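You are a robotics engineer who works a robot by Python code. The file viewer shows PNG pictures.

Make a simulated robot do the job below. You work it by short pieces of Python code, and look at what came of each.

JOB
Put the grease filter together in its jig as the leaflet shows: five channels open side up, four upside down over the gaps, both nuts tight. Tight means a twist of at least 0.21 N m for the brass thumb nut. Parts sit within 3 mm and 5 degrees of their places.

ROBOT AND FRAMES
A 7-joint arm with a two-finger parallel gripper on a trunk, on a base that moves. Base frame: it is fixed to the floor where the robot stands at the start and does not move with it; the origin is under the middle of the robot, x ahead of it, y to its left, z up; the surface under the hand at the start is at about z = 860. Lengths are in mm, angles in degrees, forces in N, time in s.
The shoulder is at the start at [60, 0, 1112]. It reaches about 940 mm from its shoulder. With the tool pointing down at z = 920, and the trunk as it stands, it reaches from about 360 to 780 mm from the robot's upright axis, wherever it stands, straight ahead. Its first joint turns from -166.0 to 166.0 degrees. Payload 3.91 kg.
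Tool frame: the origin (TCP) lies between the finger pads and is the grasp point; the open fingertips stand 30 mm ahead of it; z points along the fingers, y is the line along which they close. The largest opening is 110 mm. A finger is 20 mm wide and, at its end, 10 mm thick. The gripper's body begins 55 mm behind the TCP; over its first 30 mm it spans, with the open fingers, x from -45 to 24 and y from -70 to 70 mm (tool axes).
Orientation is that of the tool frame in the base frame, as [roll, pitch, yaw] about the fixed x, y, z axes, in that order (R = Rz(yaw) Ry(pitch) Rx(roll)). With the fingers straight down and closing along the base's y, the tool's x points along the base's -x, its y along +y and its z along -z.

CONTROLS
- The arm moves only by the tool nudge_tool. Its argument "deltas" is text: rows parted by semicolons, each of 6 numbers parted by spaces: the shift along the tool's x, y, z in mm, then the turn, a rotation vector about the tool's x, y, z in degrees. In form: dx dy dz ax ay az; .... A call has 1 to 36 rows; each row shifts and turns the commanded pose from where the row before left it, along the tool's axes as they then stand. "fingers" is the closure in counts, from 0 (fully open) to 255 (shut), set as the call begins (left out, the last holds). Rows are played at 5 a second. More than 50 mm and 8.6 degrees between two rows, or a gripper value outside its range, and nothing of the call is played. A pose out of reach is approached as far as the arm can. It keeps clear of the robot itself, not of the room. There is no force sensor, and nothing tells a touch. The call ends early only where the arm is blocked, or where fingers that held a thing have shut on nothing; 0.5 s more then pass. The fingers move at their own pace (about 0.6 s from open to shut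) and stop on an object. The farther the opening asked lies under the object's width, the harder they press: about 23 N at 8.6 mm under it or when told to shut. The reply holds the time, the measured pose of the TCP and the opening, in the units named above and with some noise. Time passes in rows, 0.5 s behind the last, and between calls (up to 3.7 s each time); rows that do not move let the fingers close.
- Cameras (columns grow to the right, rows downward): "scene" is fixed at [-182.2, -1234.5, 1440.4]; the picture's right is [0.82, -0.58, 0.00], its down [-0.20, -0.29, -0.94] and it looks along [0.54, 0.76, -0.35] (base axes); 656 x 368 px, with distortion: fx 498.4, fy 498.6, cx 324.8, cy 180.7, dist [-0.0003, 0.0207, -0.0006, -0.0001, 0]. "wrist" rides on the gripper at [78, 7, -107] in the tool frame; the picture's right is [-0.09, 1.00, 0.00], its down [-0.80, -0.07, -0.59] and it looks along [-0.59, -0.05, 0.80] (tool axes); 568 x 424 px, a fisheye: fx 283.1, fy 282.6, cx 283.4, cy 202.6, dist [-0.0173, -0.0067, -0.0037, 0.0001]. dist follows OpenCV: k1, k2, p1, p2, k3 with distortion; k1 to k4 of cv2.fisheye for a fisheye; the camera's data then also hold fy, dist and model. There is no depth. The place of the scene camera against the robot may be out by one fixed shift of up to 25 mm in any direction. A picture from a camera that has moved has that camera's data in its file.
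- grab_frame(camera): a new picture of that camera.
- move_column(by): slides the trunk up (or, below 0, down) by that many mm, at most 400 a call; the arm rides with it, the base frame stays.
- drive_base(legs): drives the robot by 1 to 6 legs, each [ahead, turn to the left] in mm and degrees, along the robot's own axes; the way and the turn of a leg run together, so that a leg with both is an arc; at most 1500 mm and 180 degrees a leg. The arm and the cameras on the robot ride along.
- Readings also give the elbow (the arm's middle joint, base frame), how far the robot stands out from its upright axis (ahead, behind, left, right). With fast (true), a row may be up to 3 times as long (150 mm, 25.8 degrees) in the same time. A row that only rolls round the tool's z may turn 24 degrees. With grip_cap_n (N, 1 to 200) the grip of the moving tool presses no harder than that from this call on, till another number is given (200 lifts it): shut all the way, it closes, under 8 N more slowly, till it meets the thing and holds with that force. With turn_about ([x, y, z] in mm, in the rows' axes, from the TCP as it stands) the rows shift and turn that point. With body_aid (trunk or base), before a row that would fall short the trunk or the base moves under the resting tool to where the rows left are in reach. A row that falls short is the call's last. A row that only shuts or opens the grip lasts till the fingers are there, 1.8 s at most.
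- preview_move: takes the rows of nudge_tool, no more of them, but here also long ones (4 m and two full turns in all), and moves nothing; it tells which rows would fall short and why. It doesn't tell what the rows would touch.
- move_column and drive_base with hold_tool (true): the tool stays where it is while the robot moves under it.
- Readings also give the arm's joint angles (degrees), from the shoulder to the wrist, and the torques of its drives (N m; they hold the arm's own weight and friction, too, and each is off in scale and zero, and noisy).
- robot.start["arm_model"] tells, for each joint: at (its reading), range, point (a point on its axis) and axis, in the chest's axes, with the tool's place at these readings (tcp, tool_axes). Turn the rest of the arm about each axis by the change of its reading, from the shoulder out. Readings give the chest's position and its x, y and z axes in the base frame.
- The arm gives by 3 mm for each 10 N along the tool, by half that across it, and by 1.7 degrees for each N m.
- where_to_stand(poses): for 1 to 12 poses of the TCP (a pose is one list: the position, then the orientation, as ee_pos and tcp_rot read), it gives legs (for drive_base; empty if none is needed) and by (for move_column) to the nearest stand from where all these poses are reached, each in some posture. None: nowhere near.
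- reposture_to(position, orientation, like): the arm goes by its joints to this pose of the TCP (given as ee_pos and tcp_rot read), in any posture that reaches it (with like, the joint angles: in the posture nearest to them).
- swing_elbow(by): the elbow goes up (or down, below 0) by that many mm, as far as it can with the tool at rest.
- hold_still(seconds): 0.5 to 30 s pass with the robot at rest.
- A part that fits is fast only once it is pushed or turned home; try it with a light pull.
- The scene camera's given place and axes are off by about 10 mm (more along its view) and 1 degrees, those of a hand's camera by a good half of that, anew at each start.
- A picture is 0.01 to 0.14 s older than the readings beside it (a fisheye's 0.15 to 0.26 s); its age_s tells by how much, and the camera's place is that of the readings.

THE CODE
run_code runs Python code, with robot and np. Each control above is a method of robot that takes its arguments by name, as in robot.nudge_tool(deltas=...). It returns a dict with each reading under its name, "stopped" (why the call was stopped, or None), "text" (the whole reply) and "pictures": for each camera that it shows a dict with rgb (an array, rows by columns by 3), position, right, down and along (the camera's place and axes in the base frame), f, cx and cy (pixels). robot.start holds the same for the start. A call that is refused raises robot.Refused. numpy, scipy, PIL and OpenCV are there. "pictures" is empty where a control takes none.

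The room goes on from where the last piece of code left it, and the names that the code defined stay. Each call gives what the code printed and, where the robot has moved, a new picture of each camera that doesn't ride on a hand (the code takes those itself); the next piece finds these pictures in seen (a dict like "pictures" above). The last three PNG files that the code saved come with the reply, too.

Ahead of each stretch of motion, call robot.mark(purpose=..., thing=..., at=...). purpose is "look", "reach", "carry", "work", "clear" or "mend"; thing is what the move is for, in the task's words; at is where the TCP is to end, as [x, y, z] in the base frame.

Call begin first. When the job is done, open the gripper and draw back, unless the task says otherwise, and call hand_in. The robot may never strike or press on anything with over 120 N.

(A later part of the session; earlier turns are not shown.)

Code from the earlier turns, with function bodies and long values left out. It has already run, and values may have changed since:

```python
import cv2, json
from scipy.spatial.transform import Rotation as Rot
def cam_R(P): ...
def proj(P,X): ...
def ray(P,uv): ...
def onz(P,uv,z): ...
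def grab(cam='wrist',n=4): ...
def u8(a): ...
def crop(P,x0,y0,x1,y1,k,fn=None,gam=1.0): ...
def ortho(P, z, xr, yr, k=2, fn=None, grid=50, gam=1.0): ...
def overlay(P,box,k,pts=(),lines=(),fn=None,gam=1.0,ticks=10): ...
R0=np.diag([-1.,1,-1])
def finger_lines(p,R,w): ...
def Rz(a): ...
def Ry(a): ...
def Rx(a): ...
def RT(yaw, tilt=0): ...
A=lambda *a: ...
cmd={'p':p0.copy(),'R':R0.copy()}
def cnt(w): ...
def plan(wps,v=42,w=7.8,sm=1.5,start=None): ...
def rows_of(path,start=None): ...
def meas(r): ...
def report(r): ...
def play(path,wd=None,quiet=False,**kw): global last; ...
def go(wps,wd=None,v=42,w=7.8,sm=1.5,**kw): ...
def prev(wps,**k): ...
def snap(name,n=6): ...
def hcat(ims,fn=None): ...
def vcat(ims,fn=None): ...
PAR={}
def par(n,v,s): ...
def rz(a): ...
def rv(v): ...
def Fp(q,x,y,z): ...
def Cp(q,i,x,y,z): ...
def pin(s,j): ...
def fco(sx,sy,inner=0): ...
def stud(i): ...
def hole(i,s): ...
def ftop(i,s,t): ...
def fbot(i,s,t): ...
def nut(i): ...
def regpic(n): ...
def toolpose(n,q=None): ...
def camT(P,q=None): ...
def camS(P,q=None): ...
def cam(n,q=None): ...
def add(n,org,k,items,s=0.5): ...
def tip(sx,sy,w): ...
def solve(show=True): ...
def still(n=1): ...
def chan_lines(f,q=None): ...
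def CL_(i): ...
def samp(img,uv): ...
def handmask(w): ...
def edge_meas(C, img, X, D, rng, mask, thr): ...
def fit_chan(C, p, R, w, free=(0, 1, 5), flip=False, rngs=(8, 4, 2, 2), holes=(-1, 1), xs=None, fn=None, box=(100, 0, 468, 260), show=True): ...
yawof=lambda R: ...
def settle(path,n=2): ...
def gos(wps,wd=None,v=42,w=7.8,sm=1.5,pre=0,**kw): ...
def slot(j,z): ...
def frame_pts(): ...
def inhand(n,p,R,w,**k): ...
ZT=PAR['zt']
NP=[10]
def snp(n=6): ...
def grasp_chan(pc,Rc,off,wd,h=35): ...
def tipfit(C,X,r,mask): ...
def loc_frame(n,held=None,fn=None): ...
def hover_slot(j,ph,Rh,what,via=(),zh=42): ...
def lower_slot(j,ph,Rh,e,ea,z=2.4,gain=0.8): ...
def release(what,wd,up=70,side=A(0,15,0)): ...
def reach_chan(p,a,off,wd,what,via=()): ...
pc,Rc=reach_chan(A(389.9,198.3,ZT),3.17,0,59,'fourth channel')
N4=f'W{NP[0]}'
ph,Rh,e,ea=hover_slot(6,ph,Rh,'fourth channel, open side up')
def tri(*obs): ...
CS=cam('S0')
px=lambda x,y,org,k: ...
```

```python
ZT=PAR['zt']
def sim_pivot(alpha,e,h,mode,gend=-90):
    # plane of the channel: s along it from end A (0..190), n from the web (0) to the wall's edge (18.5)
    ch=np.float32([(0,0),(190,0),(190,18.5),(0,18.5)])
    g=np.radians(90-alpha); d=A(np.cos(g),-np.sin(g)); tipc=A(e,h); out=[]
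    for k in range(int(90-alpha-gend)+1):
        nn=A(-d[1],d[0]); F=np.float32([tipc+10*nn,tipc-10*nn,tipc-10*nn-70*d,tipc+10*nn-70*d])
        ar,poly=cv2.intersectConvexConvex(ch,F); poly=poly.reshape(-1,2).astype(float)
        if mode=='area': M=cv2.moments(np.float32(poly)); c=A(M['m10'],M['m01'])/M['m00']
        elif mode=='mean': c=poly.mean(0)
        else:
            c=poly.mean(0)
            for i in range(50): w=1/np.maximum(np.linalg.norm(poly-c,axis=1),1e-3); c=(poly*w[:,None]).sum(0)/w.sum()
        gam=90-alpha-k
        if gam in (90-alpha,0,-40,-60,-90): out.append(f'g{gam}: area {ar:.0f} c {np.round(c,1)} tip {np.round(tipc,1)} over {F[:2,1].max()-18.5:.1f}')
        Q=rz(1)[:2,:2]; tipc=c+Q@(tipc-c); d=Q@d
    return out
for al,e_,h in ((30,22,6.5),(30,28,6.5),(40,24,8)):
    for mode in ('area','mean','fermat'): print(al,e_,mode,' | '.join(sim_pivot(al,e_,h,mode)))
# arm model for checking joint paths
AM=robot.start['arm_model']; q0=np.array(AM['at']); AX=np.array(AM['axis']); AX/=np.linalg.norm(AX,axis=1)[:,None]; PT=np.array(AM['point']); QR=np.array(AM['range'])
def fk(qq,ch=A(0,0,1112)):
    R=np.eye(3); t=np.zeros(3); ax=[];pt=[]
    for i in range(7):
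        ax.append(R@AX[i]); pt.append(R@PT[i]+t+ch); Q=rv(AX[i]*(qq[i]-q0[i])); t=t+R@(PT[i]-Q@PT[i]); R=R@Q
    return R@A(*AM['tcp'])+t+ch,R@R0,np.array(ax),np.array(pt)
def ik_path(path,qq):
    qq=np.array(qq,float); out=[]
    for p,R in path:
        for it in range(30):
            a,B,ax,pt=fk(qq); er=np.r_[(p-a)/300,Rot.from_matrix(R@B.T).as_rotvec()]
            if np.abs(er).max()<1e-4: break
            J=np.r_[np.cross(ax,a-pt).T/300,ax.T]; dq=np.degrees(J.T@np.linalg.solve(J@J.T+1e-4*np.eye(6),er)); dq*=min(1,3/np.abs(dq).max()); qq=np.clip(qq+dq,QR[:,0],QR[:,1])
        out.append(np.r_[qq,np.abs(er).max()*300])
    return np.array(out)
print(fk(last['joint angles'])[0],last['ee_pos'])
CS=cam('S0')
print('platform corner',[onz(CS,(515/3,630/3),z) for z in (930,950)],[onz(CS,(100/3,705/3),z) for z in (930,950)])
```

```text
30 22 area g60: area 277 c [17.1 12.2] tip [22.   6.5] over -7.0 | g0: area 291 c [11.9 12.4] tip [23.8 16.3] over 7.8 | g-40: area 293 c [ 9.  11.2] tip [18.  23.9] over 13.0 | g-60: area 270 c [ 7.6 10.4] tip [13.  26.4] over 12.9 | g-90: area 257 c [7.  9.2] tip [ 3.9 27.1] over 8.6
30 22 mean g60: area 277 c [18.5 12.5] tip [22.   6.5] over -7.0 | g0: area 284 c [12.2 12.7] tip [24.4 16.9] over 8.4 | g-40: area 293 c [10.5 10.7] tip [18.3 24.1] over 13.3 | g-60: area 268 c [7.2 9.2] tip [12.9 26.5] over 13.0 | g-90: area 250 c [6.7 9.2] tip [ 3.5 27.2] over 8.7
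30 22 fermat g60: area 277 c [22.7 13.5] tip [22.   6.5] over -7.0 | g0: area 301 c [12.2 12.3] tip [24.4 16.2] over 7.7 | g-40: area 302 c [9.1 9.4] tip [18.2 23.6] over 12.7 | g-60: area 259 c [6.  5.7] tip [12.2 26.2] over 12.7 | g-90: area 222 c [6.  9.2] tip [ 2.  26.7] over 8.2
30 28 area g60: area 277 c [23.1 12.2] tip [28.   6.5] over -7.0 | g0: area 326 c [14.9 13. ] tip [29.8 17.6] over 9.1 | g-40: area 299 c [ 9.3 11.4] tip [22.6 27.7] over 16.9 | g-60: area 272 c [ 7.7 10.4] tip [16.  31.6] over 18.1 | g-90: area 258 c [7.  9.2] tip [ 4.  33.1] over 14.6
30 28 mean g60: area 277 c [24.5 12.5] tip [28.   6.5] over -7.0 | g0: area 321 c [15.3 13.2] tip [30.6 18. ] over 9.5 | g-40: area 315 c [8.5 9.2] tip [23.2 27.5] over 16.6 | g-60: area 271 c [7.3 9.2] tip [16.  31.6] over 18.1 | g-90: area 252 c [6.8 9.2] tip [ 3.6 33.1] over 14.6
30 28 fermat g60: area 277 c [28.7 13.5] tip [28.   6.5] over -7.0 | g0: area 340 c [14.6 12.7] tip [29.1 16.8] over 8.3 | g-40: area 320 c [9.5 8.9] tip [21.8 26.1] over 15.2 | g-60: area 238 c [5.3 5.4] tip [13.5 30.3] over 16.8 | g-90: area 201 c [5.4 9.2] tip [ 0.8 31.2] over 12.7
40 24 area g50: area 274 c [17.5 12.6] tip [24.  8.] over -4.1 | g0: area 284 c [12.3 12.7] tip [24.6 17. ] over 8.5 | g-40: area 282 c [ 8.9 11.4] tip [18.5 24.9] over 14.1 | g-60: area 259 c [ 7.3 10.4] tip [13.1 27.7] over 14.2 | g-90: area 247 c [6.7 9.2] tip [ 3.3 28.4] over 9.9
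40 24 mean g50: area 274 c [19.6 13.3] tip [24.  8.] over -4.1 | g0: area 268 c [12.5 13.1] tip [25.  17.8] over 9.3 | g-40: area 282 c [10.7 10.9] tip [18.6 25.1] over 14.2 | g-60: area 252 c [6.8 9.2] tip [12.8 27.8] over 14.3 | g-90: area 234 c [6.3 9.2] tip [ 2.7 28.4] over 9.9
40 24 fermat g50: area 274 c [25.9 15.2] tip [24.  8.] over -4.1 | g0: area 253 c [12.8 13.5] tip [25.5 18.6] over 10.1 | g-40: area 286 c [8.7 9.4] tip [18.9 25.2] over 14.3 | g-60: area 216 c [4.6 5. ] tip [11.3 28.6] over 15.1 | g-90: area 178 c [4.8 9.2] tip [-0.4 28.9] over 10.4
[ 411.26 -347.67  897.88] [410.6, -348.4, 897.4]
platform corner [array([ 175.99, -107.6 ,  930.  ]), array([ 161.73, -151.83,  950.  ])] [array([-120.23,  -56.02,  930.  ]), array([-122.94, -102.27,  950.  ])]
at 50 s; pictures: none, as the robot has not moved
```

```python
for al,e_,h in ((30,14,7),(30,14,9),(30,17,9),(40,15,8),(40,15,10),(40,12,8),(45,16,9)):
    for mode in ('area','fermat'): print(al,e_,h,mode,' | '.join(sim_pivot(al,e_,h,mode)))
ortho(cam(N4),ZT,(200,620),(-100,520),2,'a.png',grid=20)
```

```text
30 14 7 area g60: area 250 c [ 9.9 12.2] tip [14.  7.] over -6.5 | g0: area 228 c [ 7.9 11.3] tip [15.7 14. ] over 5.5 | g-40: area 240 c [ 7.  10.3] tip [11.7 18.7] over 7.8 | g-60: area 243 c [ 6.8 10. ] tip [ 8.5 19.8] over 6.3 | g-90: area 244 c [6.6 9.2] tip [ 3.2 19.4] over 0.9
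30 14 7 fermat g60: area 250 c [ 6.9 12.2] tip [14.  7.] over -6.5 | g0: area 195 c [ 7.5 12. ] tip [14.9 15.4] over 6.9 | g-40: area 221 c [ 6.8 10.1] tip [10.9 19.3] over 8.5 | g-60: area 231 c [ 8.  12.3] tip [ 7.9 20. ] over 6.5 | g-90: area 274 c [7.4 9.2] tip [ 4.8 18.6] over 0.1
30 14 9 area g60: area 211 c [ 9.9 13.2] tip [14.  9.] over -4.5 | g0: area 184 c [ 7.3 12.2] tip [14.6 15.9] over 7.4 | g-40: area 200 c [ 6.2 11. ] tip [10.1 20. ] over 9.1 | g-60: area 206 c [ 5.9 10.4] tip [ 6.7 20.8] over 7.3 | g-90: area 206 c [5.6 9.2] tip [ 1.1 19.9] over 1.4
30 14 9 fermat g60: area 211 c [ 6.7 13.4] tip [14.  9.] over -4.5 | g0: area 138 c [ 6.7 13.3] tip [13.4 18.2] over 9.7 | g-40: area 180 c [ 6.  11.2] tip [ 9.4 20.6] over 9.8 | g-60: area 197 c [ 7.4 12.9] tip [ 6.3 21. ] over 7.5 | g-90: area 231 c [6.3 9.2] tip [ 2.5 19.1] over 0.6
30 17 9 area g60: area 219 c [12.5 13.3] tip [17.  9.] over -4.5 | g0: area 201 c [ 8.7 12.8] tip [17.5 17. ] over 8.5 | g-40: area 215 c [ 7.  11.6] tip [12.3 22.1] over 11.3 | g-60: area 214 c [ 6.2 10.7] tip [ 8.2 23.4] over 9.9 | g-90: area 207 c [5.6 9.2] tip [ 1.2 22.8] over 4.3
30 17 9 fermat g60: area 219 c [ 9.5 14.6] tip [17.  9.] over -4.5 | g0: area 128 c [ 8.5 14.7] tip [16.9 21. ] over 12.5 | g-40: area 191 c [13.7 16.2] tip [11.8 23.1] over 12.3 | g-60: area 199 c [4.1 4.7] tip [ 7.6 23.9] over 10.4 | g-90: area 160 c [4.3 9.2] tip [-1.3 23.2] over 4.7
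40 15 8 area g50: area 246 c [ 9.7 12.2] tip [15.  8.] over -4.1 | g0: area 225 c [ 7.9 11.4] tip [15.8 14.2] over 5.7 | g-40: area 238 c [ 7.  10.4] tip [11.7 18.9] over 8.1 | g-60: area 241 c [ 6.7 10.1] tip [ 8.4 20.1] over 6.6 | g-90: area 241 c [6.5 9.2] tip [ 3.  19.6] over 1.1
40 15 8 fermat g50: area 246 c [ 8.3 12.3] tip [15.  8.] over -4.1 | g0: area 203 c [ 7.6 11.9] tip [15.3 15.2] over 6.7 | g-40: area 226 c [ 6.9 10.1] tip [11.2 19.3] over 8.5 | g-60: area 236 c [ 8.2 12.2] tip [ 8.2 20. ] over 6.5 | g-90: area 278 c [7.5 9.2] tip [ 5.  18.7] over 0.2
40 15 10 area g50: area 206 c [ 9.6 13.2] tip [15. 10.] over -2.1 | g0: area 183 c [ 7.4 12.3] tip [14.8 16.2] over 7.7 | g-40: area 198 c [ 6.3 11.2] tip [10.2 20.4] over 9.5 | g-60: area 204 c [ 5.9 10.5] tip [ 6.7 21.2] over 7.7 | g-90: area 203 c [5.5 9.2] tip [ 0.9 20.3] over 1.8
40 15 10 fermat g50: area 206 c [ 8.  13.3] tip [15. 10.] over -2.1 | g0: area 145 c [ 7.  13.3] tip [13.9 18.1] over 9.6 | g-40: area 188 c [ 6.2 11. ] tip [ 9.9 20.7] over 9.9 | g-60: area 203 c [ 7.7 12.8] tip [ 6.7 21.2] over 7.7 | g-90: area 232 c [6.3 9.2] tip [ 2.5 19.4] over 0.9
40 12 8 area g50: area 216 c [ 7.8 12.1] tip [12.  8.] over -4.1 | g0: area 200 c [ 6.5 10.8] tip [13.  13.1] over 4.6 | g-40: area 209 c [6.  9.7] tip [ 9.5 16.8] over 6.0 | g-60: area 210 c [6.  9.3] tip [ 6.8 17.6] over 4.1 | g-90: area 209 c [6.2 8.4] tip [ 2.4 16.9] over -1.6
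40 12 8 fermat g50: area 216 c [ 6.9 11.5] tip [12.  8.] over -4.1 | g0: area 186 c [ 6.2 11. ] tip [12.3 13.4] over 4.9 | g-40: area 196 c [5.7 9.2] tip [ 8.9 17. ] over 6.1 | g-60: area 203 c [ 5.6 11.5] tip [ 6.4 17.6] over 4.1 | g-90: area 227 c [6.5 8.7] tip [ 3.1 17.3] over -1.2
45 16 9 area g45: area 239 c [10.  12.5] tip [16.  9.] over -2.4 | g0: area 219 c [ 8.1 11.7] tip [16.2 15. ] over 6.5 | g-40: area 234 c [ 7.  10.7] tip [11.8 19.7] over 8.9 | g-60: area 236 c [ 6.7 10.3] tip [ 8.4 20.9] over 7.4 | g-90: area 233 c [6.3 9.2] tip [ 2.6 20.4] over 1.9
45 16 9 fermat g45: area 239 c [ 9.3 12.8] tip [16.  9.] over -2.4 | g0: area 192 c [ 7.8 12.4] tip [15.6 16.2] over 7.7 | g-40: area 223 c [ 7.  10.3] tip [11.4 20.1] over 9.3 | g-60: area 233 c [ 8.5 12.4] tip [ 8.2 20.8] over 7.3 | g-90: area 262 c [7.1 9.2] tip [ 4.2 19.3] over 0.8
at 50 s; pictures: a.png
```

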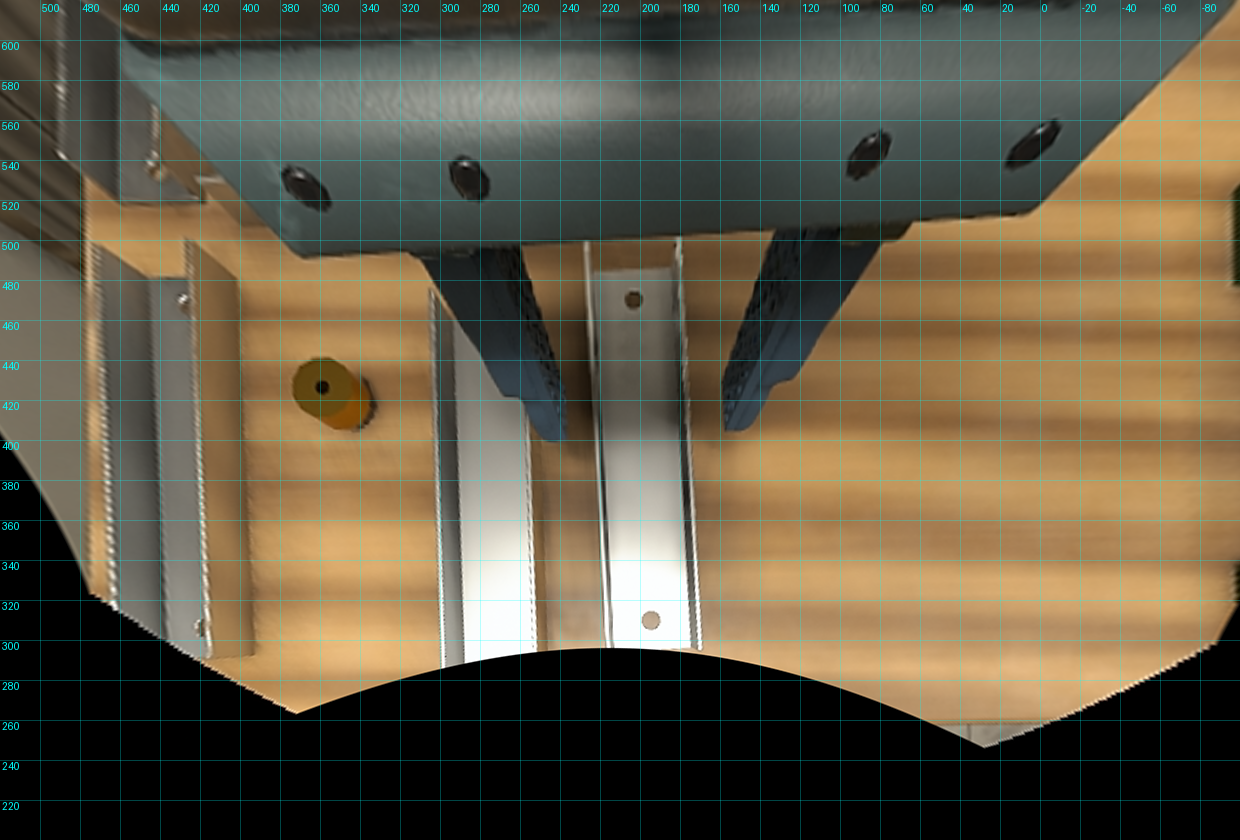

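```python
release('fourth channel',48)
p7=Cp(PAR,7,0,0,0); a7=PAR['c7a']; g=p7+A(0,0,35)
robot.mark(purpose='reach',thing='fifth channel',at=g.tolist())
gos([(g+A(-15,-40,72),RT(a7-3)),(g+A(0,0,40),RT(a7),30)],wd=59)
N7=snp(); pc,Rc=fit_chan(cam(N7),p7,rz(a7),59)
overlay(cam(N7),(0,0,568,424),3,lines=sum([CL_(i) for i in (5,6,7,8)],[]),fn='c.png',ticks=20)
```

```text
t 52.0 pos [ 409.1 -332.4  968.6] err [-1.1  0.4  1.5] roterr [-0.2  -0.1   0.16] w 47.2 stop None
   q [40.9, 31.3, -3.3, 109.2, 2.5, 39.4, -46.5] tau [0.47, -18.08, -0.15, -5.79, 0.06, 0.11, -0.03] elbow [233.9, -154.1, 1413.7] chest z 1112.0
t 56.0 pos [532.4 307.  932.1] err [ 0.5  1.5 -1.6] roterr [-0.    0.   -0.07] w 59.4 stop None
   q [-18.7, 45.6, 20.9, 91.7, -20.7, 46.5, -43.6] tau [0.61, -22.64, 2.08, -5.54, -0.01, -0.06, 0.04] elbow [336.3, 108.9, 1355.5] chest z 1112.0
fit [530.6  307.27 858.75] [ 0.    0.   91.65] n [(87, -0.14, 0.47), (48, -0.02, 0.31)]
at 56 s; pictures: scene, c.png
```

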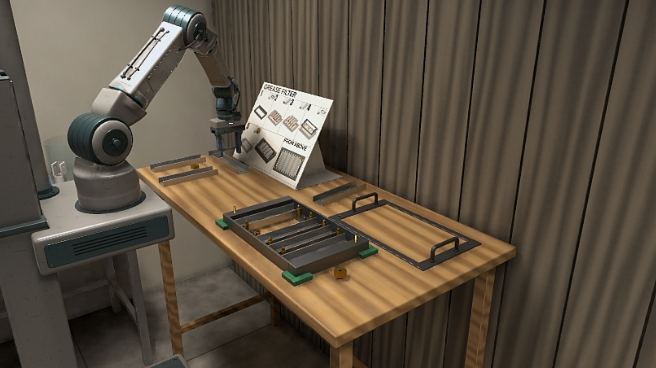

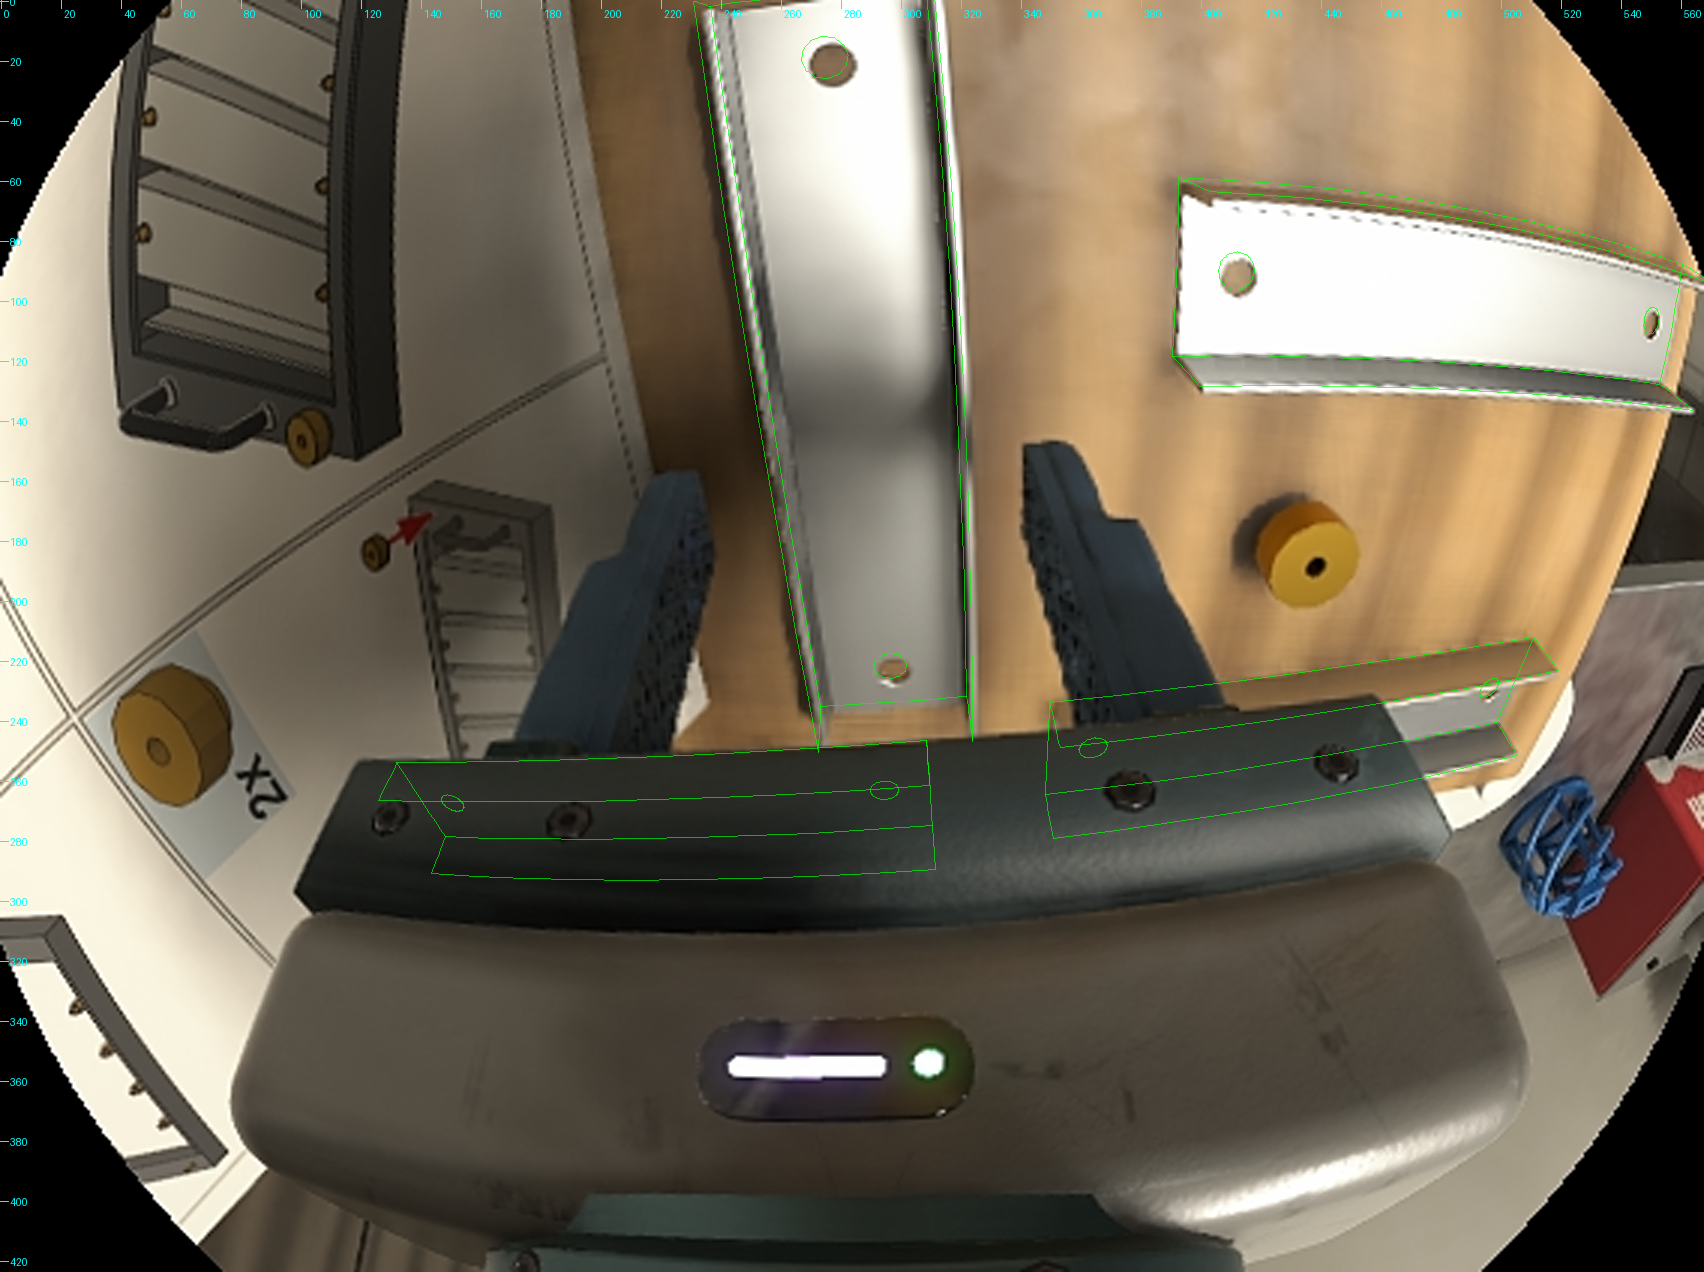

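```python
add(N7,(0,0),3,[(hole(7,-1),(833,65)),(hole(7,1),(894,672)),(hole(5,1),(1238,277)),(hole(5,-1),(1652,323)),(nut(2),(1316,566)),(ftop(5,1,1),(1202,391)),(ftop(5,-1,1),(1693,411))])
solve(); ZT=PAR['zt']
pc,Rc=fit_chan(cam(N7),Cp(PAR,7,0,0,0),rz(a7),59)
ph,Rh=grasp_chan(pc,Rc,0,59)
def hover_slot(j,ph,Rh,what,via=(),zh=42,lift=A(8,0,80),zc=77,zend=3):
    Rg=rz(PAR['fa']-yawof(R0@Rh))@R0; g=slot(j,0)-Rg@ph
    robot.mark(purpose='carry',thing=what,at=(g+A(0,0,zend)).tolist())
    gos([(cmd['p']+lift,cmd['R'],35),*via,(g+A(0,20,zc),Rg),(g+A(0,0,zh),Rg,25)])
    n=snp(); ph,Rh=inhand(n,ph,Rh,last['width'],free=(0,1,2,5),fn='b.png'); tp,tR=loc_frame(n,(ph,Rh),'a.png')
    e=tp+tR@ph-slot(j,0); ea=yawof(tR@Rh)-PAR['fa']; print('channel - place',e,'yaw',ea); return ph,Rh,e,ea
ph,Rh,e,ea=hover_slot(2,ph,Rh,'fifth channel, open side up',lift=A(-10,-12,75))
```

```text
tx=1.79(0.40) rx=0.62(0.07) Stx=-7.36(5.87) Srx=-0.44(0.26) ty=-0.21(0.26) ry=-0.70(0.09) Sty=-9.59(4.85) Sry=0.32(0.28) tz=-1.97(0.60) rz=0.65(0.08) Stz=3.36(6.57) Srz=-1.16(0.23) zt=859.27(0.71) fx=409.34(0.51) fy=-290.13(0.35) fa=0.81(0.08) FL=173.10(0.31) FW=102.71(0.21) BW=26.68(0.31) FH=31.12(0.46) PX=79.88(0.14) PP=28.95(0.06) H1=14.15(0.48) H2=37.26(0.50) SX=74.88(0.24) SY=159.67(0.33) SH=49.31(0.48) CL=94.66(0.16) CW=21.66(0.10) CH=18.65(0.23) PW=9.83(0.21) PZ=30.01(0.30) dW=0.24(0.27) NH=15.93(0.56) c1x=436.25(0.40) c1y=-42.58(0.31) c1a=-11.26(0.11) c2x=369.51(0.37) c2y=40.62(0.38) c2a=0.33(0.20) c3x=389.37(0.39) c3y=125.26(0.41) c3a=2.28(0.19) c4x=388.62(0.40) c4y=198.97(0.38) c4a=3.20(0.19) c5x=364.18(0.43) c5y=271.04(0.44) c5a=2.07(0.18) c6x=385.39(0.59) c6y=420.70(0.69) c6a=3.25(0.30) c7x=530.89(0.44) c7y=306.20(0.49) c7a=91.74(0.18) c8x=612.36(0.99) c8y=443.12(2.73) c8a=2.30(1.44) c9x=678.24(1.17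) c9y=-144.06(1.89) c9a=8.06(1.25) n1x=393.86(0.81) n1y=-509.14(1.06) n2x=415.27(0.51) n2y=345.66(0.61)
S0 rms 0.33 [] [0, 0, 0, 0, 0, 0]
T rms 0.30 [] [0, 0, 0, 0, 0, 0]
W0 rms 0.35 [(5, [-0.9, 1.8])] [0.12, 0.13, 0.32, -0.03, -0.0, -0.0]
W1 rms 0.30 [] [-1.09, -0.33, 0.66, 0.03, -0.08, 0.03]
W2 rms 0.32 [] [-1.25, 0.34, 0.59, 0.1, -0.07, 0.1]
W20 rms 0.37 [] [-0.18, 0.26, -0.03, -0.03, 0.01, 0.06]
W25 rms 0.26 [] [0.18, -0.35, 0.15, -0.03, 0.04, 0.02]
W4 rms 0.18 [] [-0.34, -0.16, 0.04, -0.03, 0.03, -0.02]
W6 rms 0.05 [] [0.04, -0.03, 0.03, 0.0, -0.0, -0.01]
W7 rms 0.21 [] [0.28, 0.18, -0.57, 0.02, -0.03, -0.08]
fit [530.71 306.39 859.27] [ 0.    0.   91.74] n [(87, -0.16, 0.46), (48, -0.03, 0.28)]
t 57.4 pos [530.6 307.3 892.6] err [-0.1  0.9 -1.7] roterr [-0.    0.   -0.04] w 59.4 stop None
   q [-19.8, 49.3, 19.5, 92.1, -22.0, 42.5, -42.4] tau [0.16, -22.67, 1.9, -5.23, -0.03, -0.03, 0.04] elbow [348.7, 116.8, 1331.6] chest z 1112.0
fit [530.75 306.73 859.27] [ 0.    0.   91.73] n [(63, -0.17, 0.55), (24, -0.18, 0.19)]
before [ 0.08 -0.2  34.19]
hole/web [ 81.58 241.2 ]
t 58.3 pos [530.4 307.1 892.5] err [-0.3  0.7 -1.8] roterr [-0.    0.   -0.04] w 43.6 stop None
   q [-19.8, 49.3, 19.5, 92.1, -22.1, 42.4, -42.4] tau [0.45, -22.63, 2.58, -5.69, 0.04, -0.13, -0.01] elbow [348.7, 116.8, 1331.6] chest z 1112.0
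fit [530.63 305.99 859.27] [ 0.    0.   91.74] n [(46, -0.18, 0.58), (24, -0.29, 0.25)]
W27 in hand [ 0.65 -0.2  34.13] -0.03238856144095337
t 62.4 pos [ 408.2 -233.   936.7] err [-1.  -1.   1.3] roterr [-0.2   0.1   0.16] w 43.6 stop None
   q [31.4, 28.5, -2.6, 122.0, 2.1, 29.6, -36.5] tau [0.46, -17.16, -0.4, -4.67, -0.04, -0.08, -0.03] elbow [240.3, -110.4, 1429.3] chest z 1112.0
fit [ 0.84 -0.2  34.46] [-179.95   -0.   -179.99] n [(46, 0.07, 0.32), (24, -0.21, 0.21)]
W28 pins 8 delta [ 0.24 -0.07  0.99 -0.05  0.03 -0.04] rms px 0.20
   tool - cmd [-0.41 -1.31  1.77] [-0.17  0.1   0.07]  tool - reading [ 0.56 -0.34  0.47]
channel - place [-0.66 -1.42 43.45] yaw 0.10081630663376662
at 62 s; pictures: scene, b.png, a.png
```

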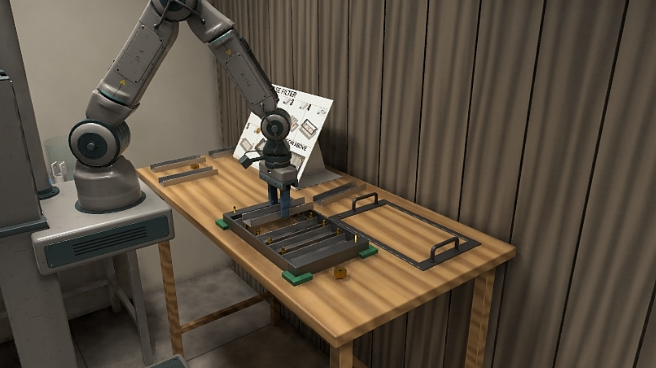

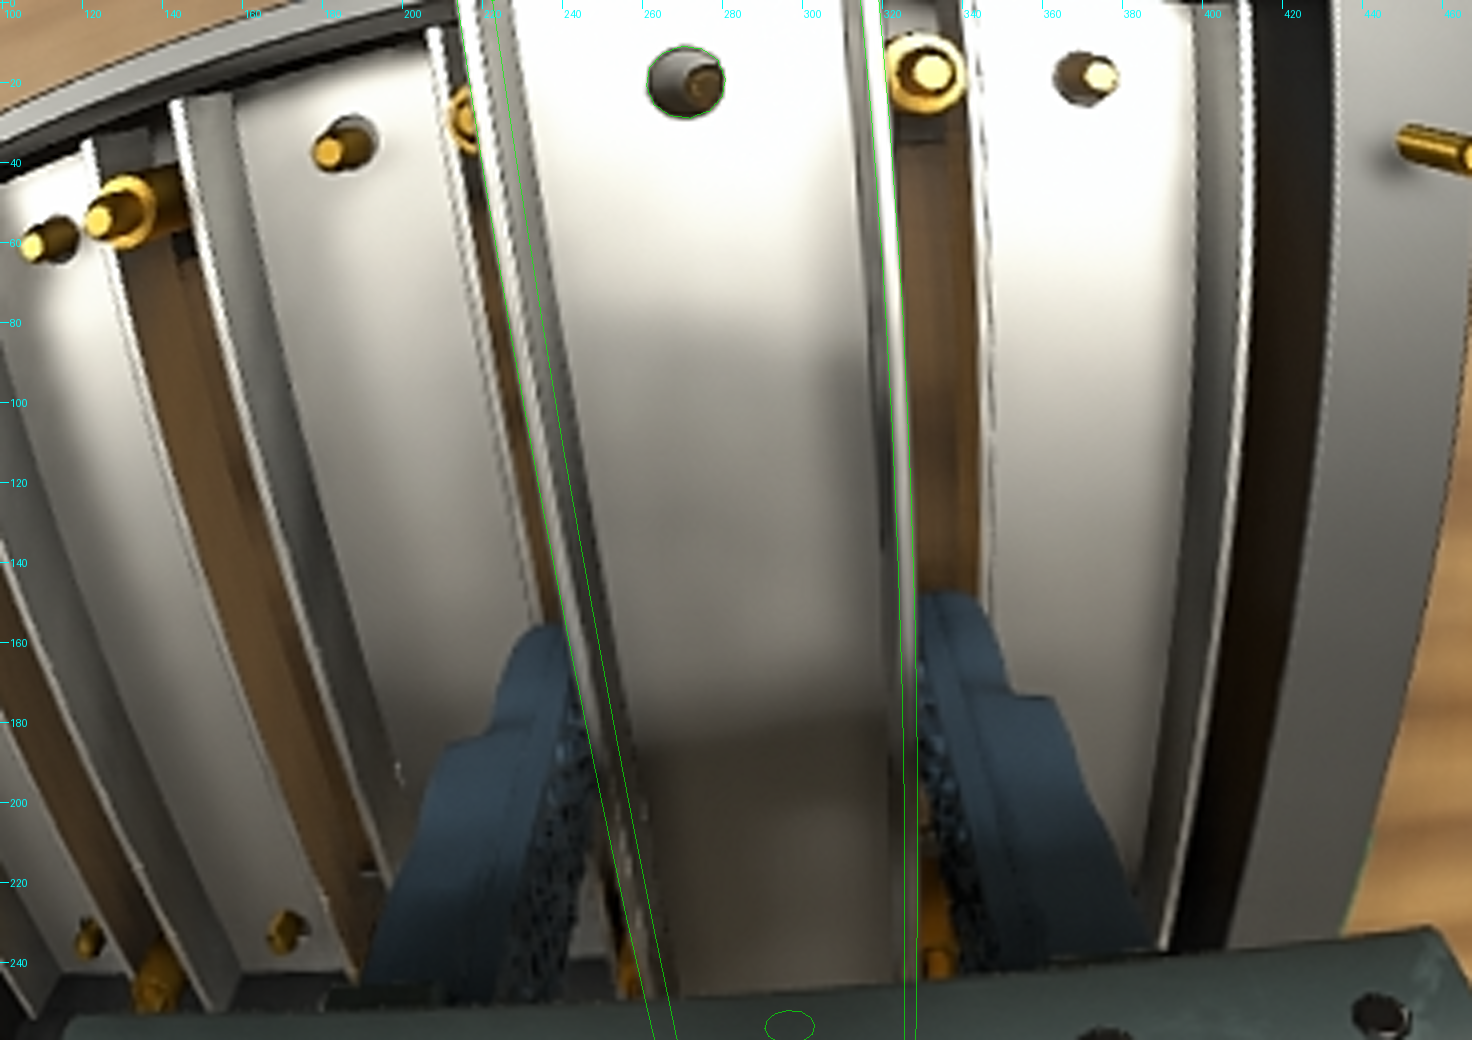

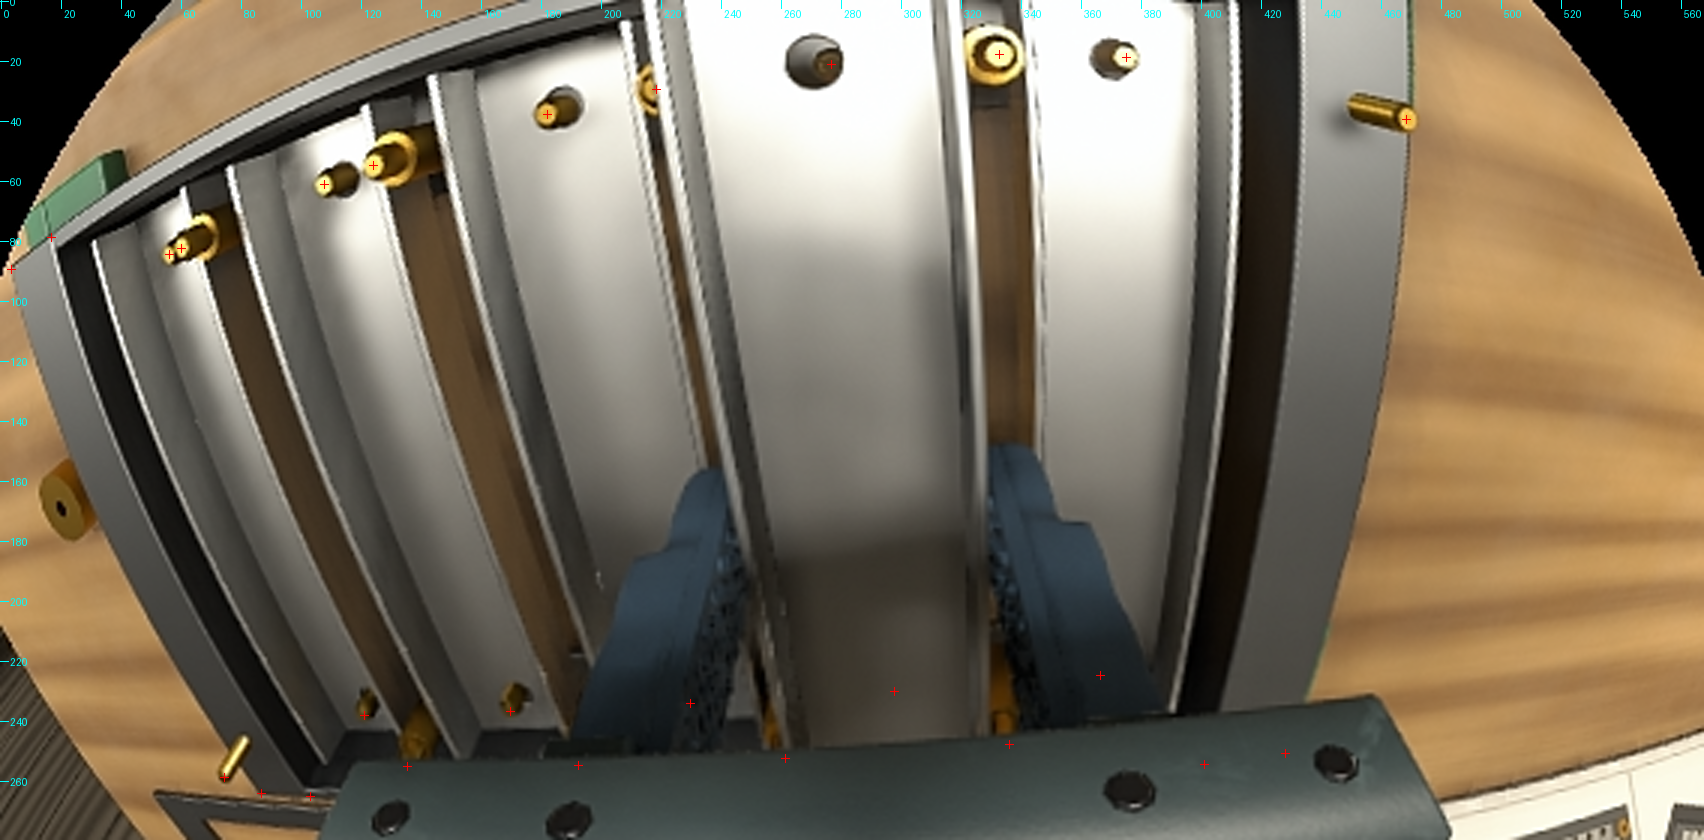

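```python
lower_slot(2,ph,Rh,e,ea,z=3.3,gain=0.75)
GT=A(0,0,23)
def at_G(G,R): return (np.array(G,float)-R@GT,R)
def end_grasp(pc,Rc,end,al,e=15,h=7.5):
    Rg=RT(yawof(Rc),-end*al); return pc+Rc@A(end*(PAR['CL']-e),0,h)-Rg@A(0,0,30),Rg
def lay_wps(B0,psi,b0,t0,us,s=1,drag=30,zend=9,v=30):
    # B0: where the free end first touches; psi: heading from the grip to that end
    d=rz(psi)@A(1,0,0); out=[]
    for u in us:
        b=np.radians(b0*(1-u)); nn=6.4+(zend-6.4)*u
        G=A(B0[0],B0[1],ZT)-d*(180*np.cos(b)-nn*np.sin(b)+drag*(1-(1-u)**2))+A(0,0,180*np.sin(b)+nn*np.cos(b))
        R=RT(psi,t0*(1-u)) if s==1 else RT(psi+180,-t0*(1-u))
        out.append((*at_G(G,R),v))
    return out
def hand_pts(p,R,w=60):
    L=[(x,y,z) for x in (-45,24) for y in (-70,0,70) for z in (-55,-85,-120)]+[(79+a,7+b,-115+c) for a in (-22,28) for b in (-25,25) for c in (-35,20)]+[(x,s*(w/2+10),30) for x in (-10,10) for s in (-1,1)]
    return p+np.array(L,float)@R.T
def leaf_dist(X):
    X=np.atleast_2d(X); o=A(585,0,859); up=A(.5,0,.866); nrm=A(-.866,0,.5); a=(X-o)@up; d=(X-o)@nrm
    return np.sqrt(np.maximum(d,0)**2+np.maximum(0,np.maximum(-a,a-303))**2+np.maximum(0,np.maximum(-36-X[:,1],X[:,1]-396))**2)
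def check(path,qq=None,step=3):
    Q=ik_path(path,last['joint angles'] if qq is None else qq); rows=[]
    for (p,R),x in zip(path,Q):
        H=hand_pts(p,R); pt=fk(x[:7])[3]; arm=np.r_[np.linspace(pt[3],pt[5],6),[p-R[:,2]*150]]
        rows.append([leaf_dist(H).min(),leaf_dist(arm).min()-62,H[:-4,2].min()-ZT,arm[:,2].min()-60-ZT])
    rows=np.array(rows)
    for i in list(range(0,len(path),step))+[len(path)-1]: print(i,np.round(path[i][0]),np.round(Q[i]),np.round(rows[i]))
    print('min clearances hand-leaflet, arm-leaflet, body-table, arm-table',rows.min(0),'max dq',np.abs(np.diff(Q[:,:7],axis=0)).max(0))
    return Q[-1,:7]
g,Rg=end_grasp(Cp(PAR,5,0,0,0),rz(PAR['c5a']),1,30)
st=(cmd['p']+A(0,15,70),cmd['R'])
pa=plan([(g-Rg[:,2]*40+A(0,-40,35),Rg),(g-Rg[:,2]*40,Rg),(g,Rg)],start=st); qq=check(pa)
G=g+Rg@GT
for B0,psi in (((550,260),0),((540,170),-30)):
    lw=lay_wps(B0,psi,70,80,np.linspace(0,1,11)); G0=lw[0][0]+lw[0][1]@GT
    pb=plan([at_G(G+A(0,0,30),Rg),at_G(G*.7+G0*.3+A(0,0,120),RT(psi*.4,20)),at_G(G*.2+G0*.8+A(0,0,65),RT(psi*.85,62)),at_G(G0+A(0,0,15),lw[0][1])]+lw,start=(g,Rg)); check(pb,qq)
```

```text
t 64.1 pos [ 409.9 -231.2  896.5] err [ 0.2 -0.2  1.2] roterr [-0.3   0.2  -0.17] w 43.6 stop None
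   q [31.4, 33.8, -2.2, 122.3, 2.5, 24.0, -36.3] tau [-0.82, -15.27, 1.03, -2.03, 0.15, 0.31, -0.09] elbow [264.8, -127.5, 1408.6] chest z 1112.1
fit [ 0.69 -0.11 33.65] [-179.95    0.94  179.91] n [(45, -0.02, 0.24), (24, -0.31, 0.35)]
W29 pins 9 delta [-0.26 -0.38  1.19 -0.02  0.02 -0.01] rms px 0.54
   tool - cmd [-0.04 -0.41  2.3 ] [-0.19  0.11 -0.06]  tool - reading [-0.28 -0.18  1.05]
channel - place [0.35 0.64 4.63] yaw -0.01788408216641124
0 [ 412. -202.  965.] [ 27.  24.  -3. 124.   2.  33. -32.   0.] [214. 260. 160. 196.]
3 [430. -86. 964.] [  9.  24.  -3. 123.  -1.  41. -12.   0.] [167. 185. 153. 193.]
6 [448.  35. 964.] [ -4.  29.   1. 116.   1.  52.   3.   0.] [138. 143. 144. 188.]
9 [467. 157. 963.] [-14.  38.   5. 102.   4.  64.  14.   0.] [113. 106. 135. 180.]
12 [477. 264. 933.] [-22.  49.   8.  86.   7.  72.  23.   0.] [ 84.  69.  99. 144.]
14 [459. 274. 893.] [-24.  52.   8.  89.   8.  66.  23.   0.] [ 79.  64.  59. 103.]
min clearances hand-leaflet, arm-leaflet, body-table, arm-table [ 79.03  64.23  58.61 103.38] max dq [6.04 4.   1.44 6.22 1.5  4.76 6.9 ]
0 [459. 274. 906.] [-24.  51.   8.  89.   8.  67.  23.   0.] [ 86.  71.  72. 117.]
3 [457. 273. 975.] [-28.  35.   5. 102.   3.  53.  29.   0.] [143. 155. 160. 203.]
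6 [ 454.  271. 1038.] [-40.  20.  -3. 114. -10.  37.  44.   0.] [175. 239. 227. 266.]
9 [ 457.  268. 1066.] [-62.  15. -21. 124. -48.  23.  85.   0.] [183. 287. 226. 271.]
12 [ 463.  264. 1073.] [ -80.   19.  -35.  133. -108.   31.  149.    0.] [182. 300. 177. 236.]
15 [ 471.  260. 1048.] [ -66.   31.  -16.  138. -126.   64.  172.   13.] [162. 274. 104. 160.]
18 [ 419.  260. 1020.] [ -58.   24.   -2.  141. -116.   54.  165.    0.] [194. 312. 111. 171.]
21 [369. 260. 985.] [-56.  19.  -0. 141. -98.  32. 148.   0.] [218. 328. 131. 182.]
24 [343. 260. 935.] [-42.  24.   9. 136. -61.  18. 107.   0.] [229. 295. 121. 159.]
27 [340. 260. 891.] [-19.  35.  27. 129. -40.  24.  80.   0.] [218. 241.  87. 122.]
27 [340. 260. 891.] [-19.  35.  27. 129. -40.  24.  80.   0.] [218. 241.  87. 122.]
min clearances hand-leaflet, arm-leaflet, body-table, arm-table [ 85.77  71.34  71.86 116.67] max dq [13.22  5.75 15.48  4.97 22.34 14.54 24.09]
0 [459. 274. 906.] [-24.  51.   8.  89.   8.  67.  23.   0.] [ 86.  72.  72. 117.]
3 [457. 266. 975.] [-29.  34.   4. 102.   4.  54.  33.   0.] [140. 155. 159. 202.]
6 [ 454.  257. 1037.] [-42.  20.  -6. 114. -10.  39.  53.   0.] [169. 238. 226. 265.]
9 [ 457.  243. 1066.] [-63.  16. -22. 122. -44.  34.  94.   0.] [174. 283. 227. 272.]
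12 [ 463.  227. 1073.] [-78.  22. -32. 127. -74.  42. 134.   0.] [170. 291. 180. 239.]
15 [ 471.  211. 1052.] [-83.  38. -36. 128. -85.  55. 159.   0.] [150. 261. 110. 167.]
18 [ 430.  234. 1021.] [-82.  33. -30. 128. -74.  50. 152.   0.] [170. 288. 109. 169.]
21 [385. 260. 987.] [-75.  27. -20. 128. -56.  39. 135.   0.] [191. 305. 131. 182.]
24 [361. 273. 936.] [-56.  28.  -6. 127. -34.  26. 111.   0.] [195. 275. 122. 160.]
27 [358. 275. 891.] [-32.  34.  13. 125. -19.  23.  90.   0.] [176. 226.  87. 122.]
27 [358. 275. 891.] [-32.  34.  13. 125. -19.  23.  90.   0.] [176. 226.  87. 122.]
min clearances hand-leaflet, arm-leaflet, body-table, arm-table [ 86.1   71.62  72.3  117.15] max dq [10.09  6.49  7.8   5.19 13.05  6.   15.57]
at 64 s; pictures: scene, a.png, b.png
```

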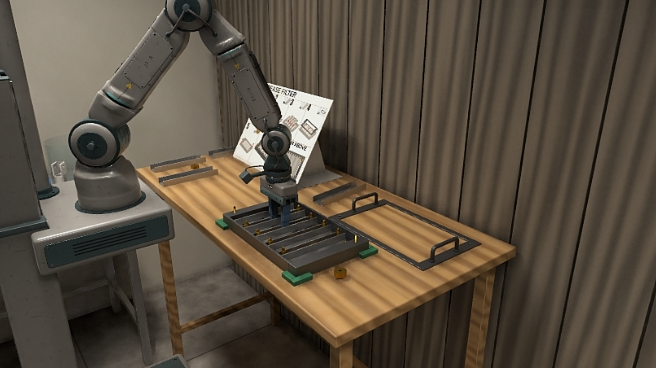

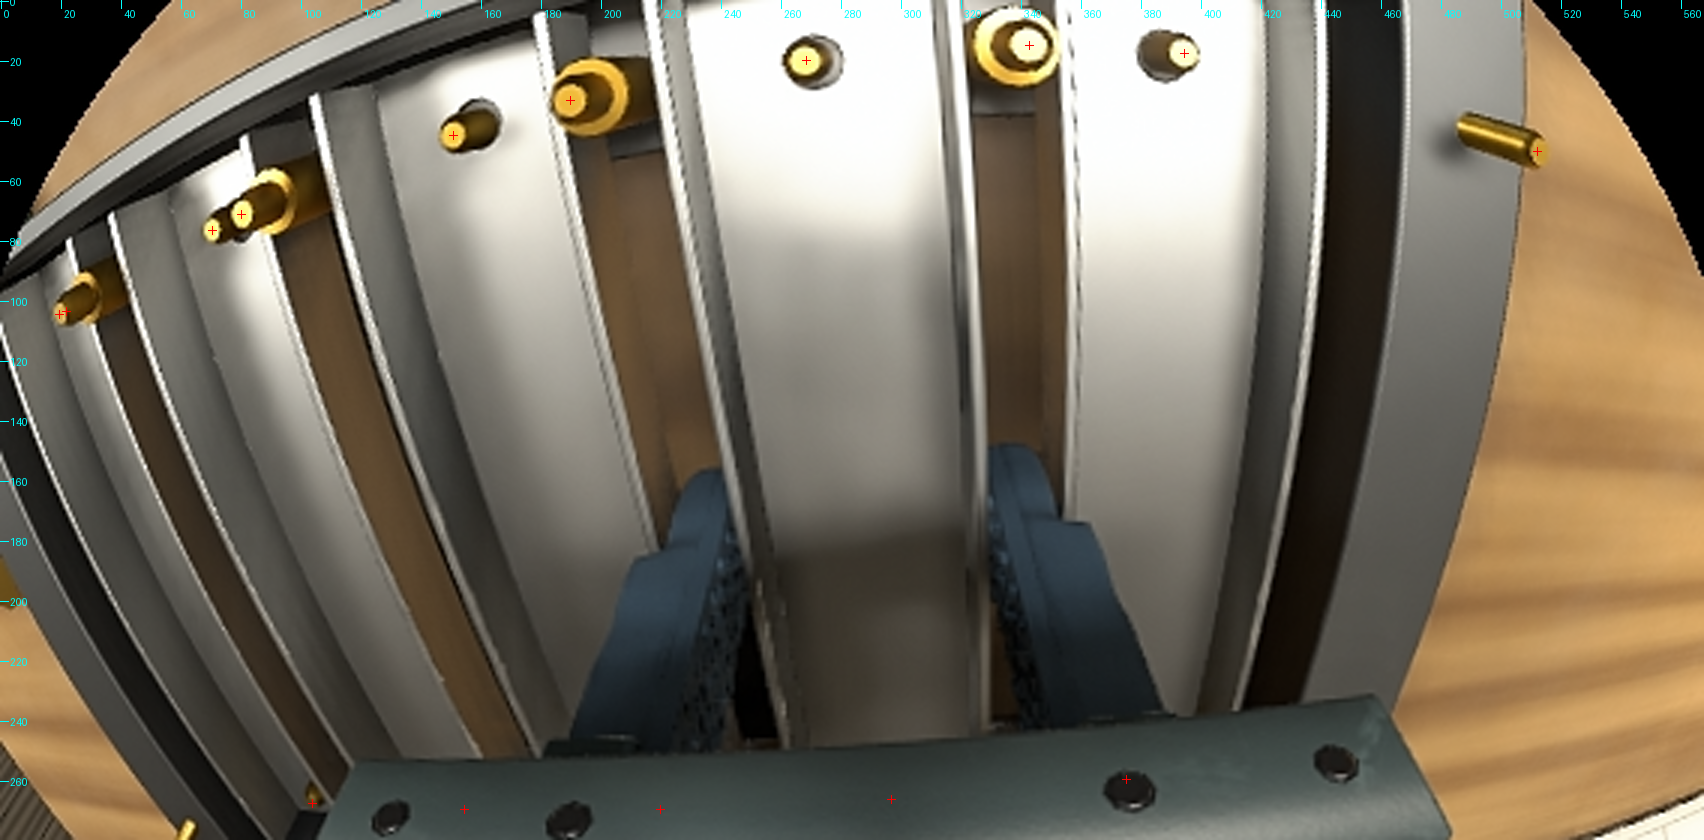

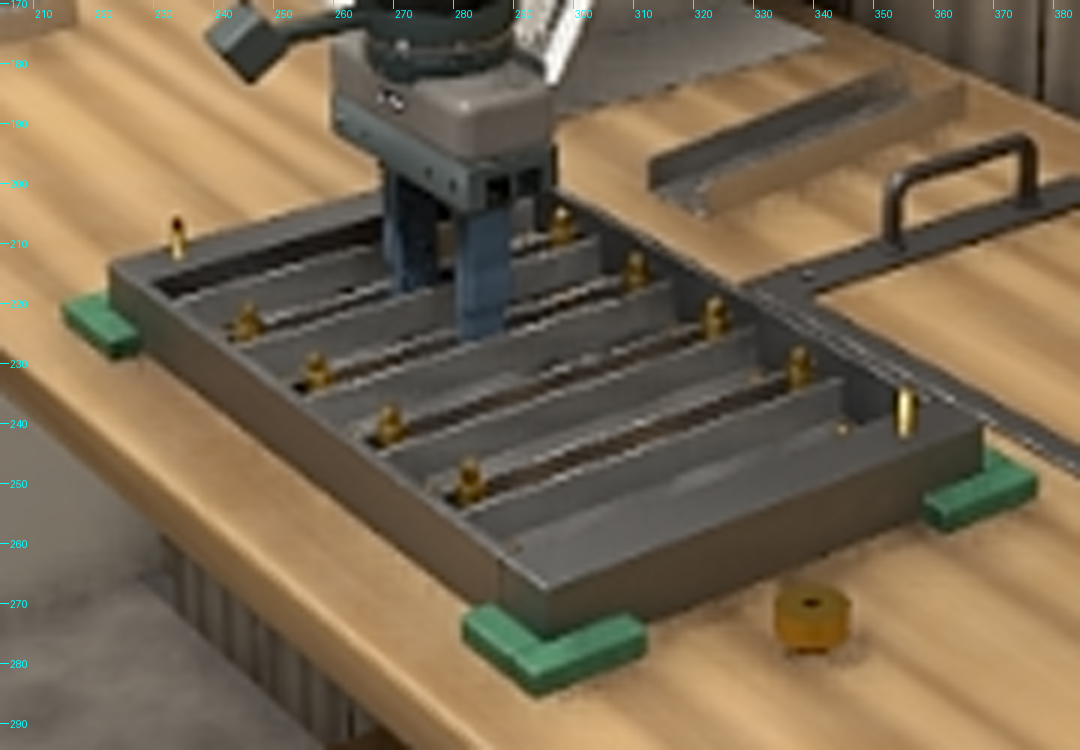

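```python
def swing_wps(g,Rg,lw,psi,psi0=0,s=1,al=30):
    G=g+Rg@GT; G0=lw[0][0]+lw[0][1]@GT; y=lambda f:psi0+(psi-psi0)*f
    xy=lambda f,z:A(*(G*(1-f)+G0*f)[:2],ZT+z)
    return [(*at_G(xy(0,40),Rg),25),at_G(xy(.3,180),RT(y(.35),s*15)),at_G(xy(.8,208),RT(y(.85),s*62)),at_G(G0+A(0,0,18),lw[0][1])]
for B0,psi in (((550,260),0),((540,170),-30),((520,100),-45),((510,60),-60),((470,20),-90),((470,230),90),((540,230),60)):
    lw=lay_wps(B0,psi,70,80,np.linspace(0,1,6)); sw=swing_wps(g,Rg,lw,psi)
    Q=ik_path(plan(sw+lw,start=(g,Rg)),qq); print(B0,psi,np.round(Q.min(0)),np.round(Q.max(0)))
    wp=[st,(g-Rg[:,2]*40+A(0,-40,35),Rg),(g,Rg)]+[w[:2] for w in sw+lw]
    print('   ',robot.preview_move(deltas=rows_of(wp))['text'])
r=robot.preview_move(deltas=rows_of(wp)); print(r)
```

```text
(550, 260) 0 [ -78.   15.  -33.   89. -126.   18.   23.    0.] [-19.  51.  27. 142.   8.  69. 172.   9.]
    every row is in reach
(540, 170) -30 [-81.  16. -33.  89. -86.  23.  23.   0.] [-24.  51.  14. 128.   8.  67. 161.   0.]
    every row is in reach
(520, 100) -45 [-76.  15. -32.  89. -74.  22.  23.   0.] [-24.  51.  11. 127.   8.  67. 157.   0.]
    every row is in reach
(510, 60) -60 [-72.  16. -34.  89. -61.  24.  23.   0.] [-24.  51.   8. 123.   8.  67. 150.   0.]
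    every row is in reach
(470, 20) -90 [-66.  17. -35.  89. -40.  29.  23.   0.] [-24.  51.   8. 117.   8.  83. 140.   0.]
    every row is in reach
(470, 230) 90 [ -24.   10.    3.   89.   -5.   16. -137.    0.] [ 58.  58.  72. 134.  67.  67.  23.   0.]
    every row is in reach
(540, 230) 60 [-27.  10.   6.  89. -32. -19. -55.   0.] [ 68.  75.  79. 140.  18.  67.  23.   0.]
    every row is in reach
{'stopped': None, 'text': 'every row is in reach', 'every row is in reach': '', 'pictures': {}}
at 64 s; pictures: scene
```

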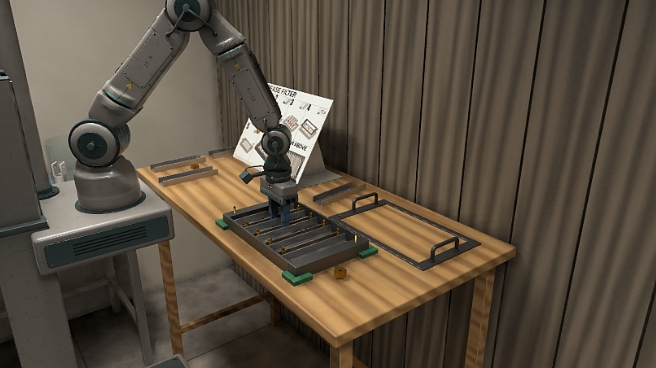

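```python
release('fifth channel',48)
n=snp(); overlay(cam(n),(0,0,568,280),3,fn='b.png',ticks=20); NLOW=n
robot.mark(purpose='reach',thing='sixth channel, by its end',at=g.tolist())
gos([(g-Rg[:,2]*40+A(0,-40,35),Rg),(g-Rg[:,2]*36,Rg,30)],wd=60)
n=snp(); pc,Rc=fit_chan(cam(n),Cp(PAR,5,0,0,0),rz(PAR['c5a']),60,fn='a.png')
```

```text
t 66.1 pos [ 409.8 -214.5  964.6] err [ 0.1  1.5 -0.7] roterr [-0.3   0.2  -0.17] w 47.3 stop None
   q [29.0, 24.0, -2.8, 123.4, 1.7, 32.7, -33.8] tau [0.6, -15.27, -0.08, -5.39, 0.07, 0.09, -0.04] elbow [223.1, -95.8, 1442.5] chest z 1112.0
t 69.5 pos [477.8 274.7 924.9] err [ 1.  -0.4  1. ] roterr [ 0.01 -0.2  -0.07] w 60.6 stop None
   q [-22.9, 50.6, 8.3, 85.2, 7.2, 71.3, 23.7] tau [0.49, -24.02, 1.08, -5.19, 0.28, 0.4, -0.03] elbow [350.3, 127.7, 1321.8] chest z 1112.0
fit [364.01 270.81 859.27] [0.   0.   1.87] n [(57, 0.06, 0.29), (24, 0.2, 0.25)]
at 70 s; pictures: scene, b.png, a.png
```

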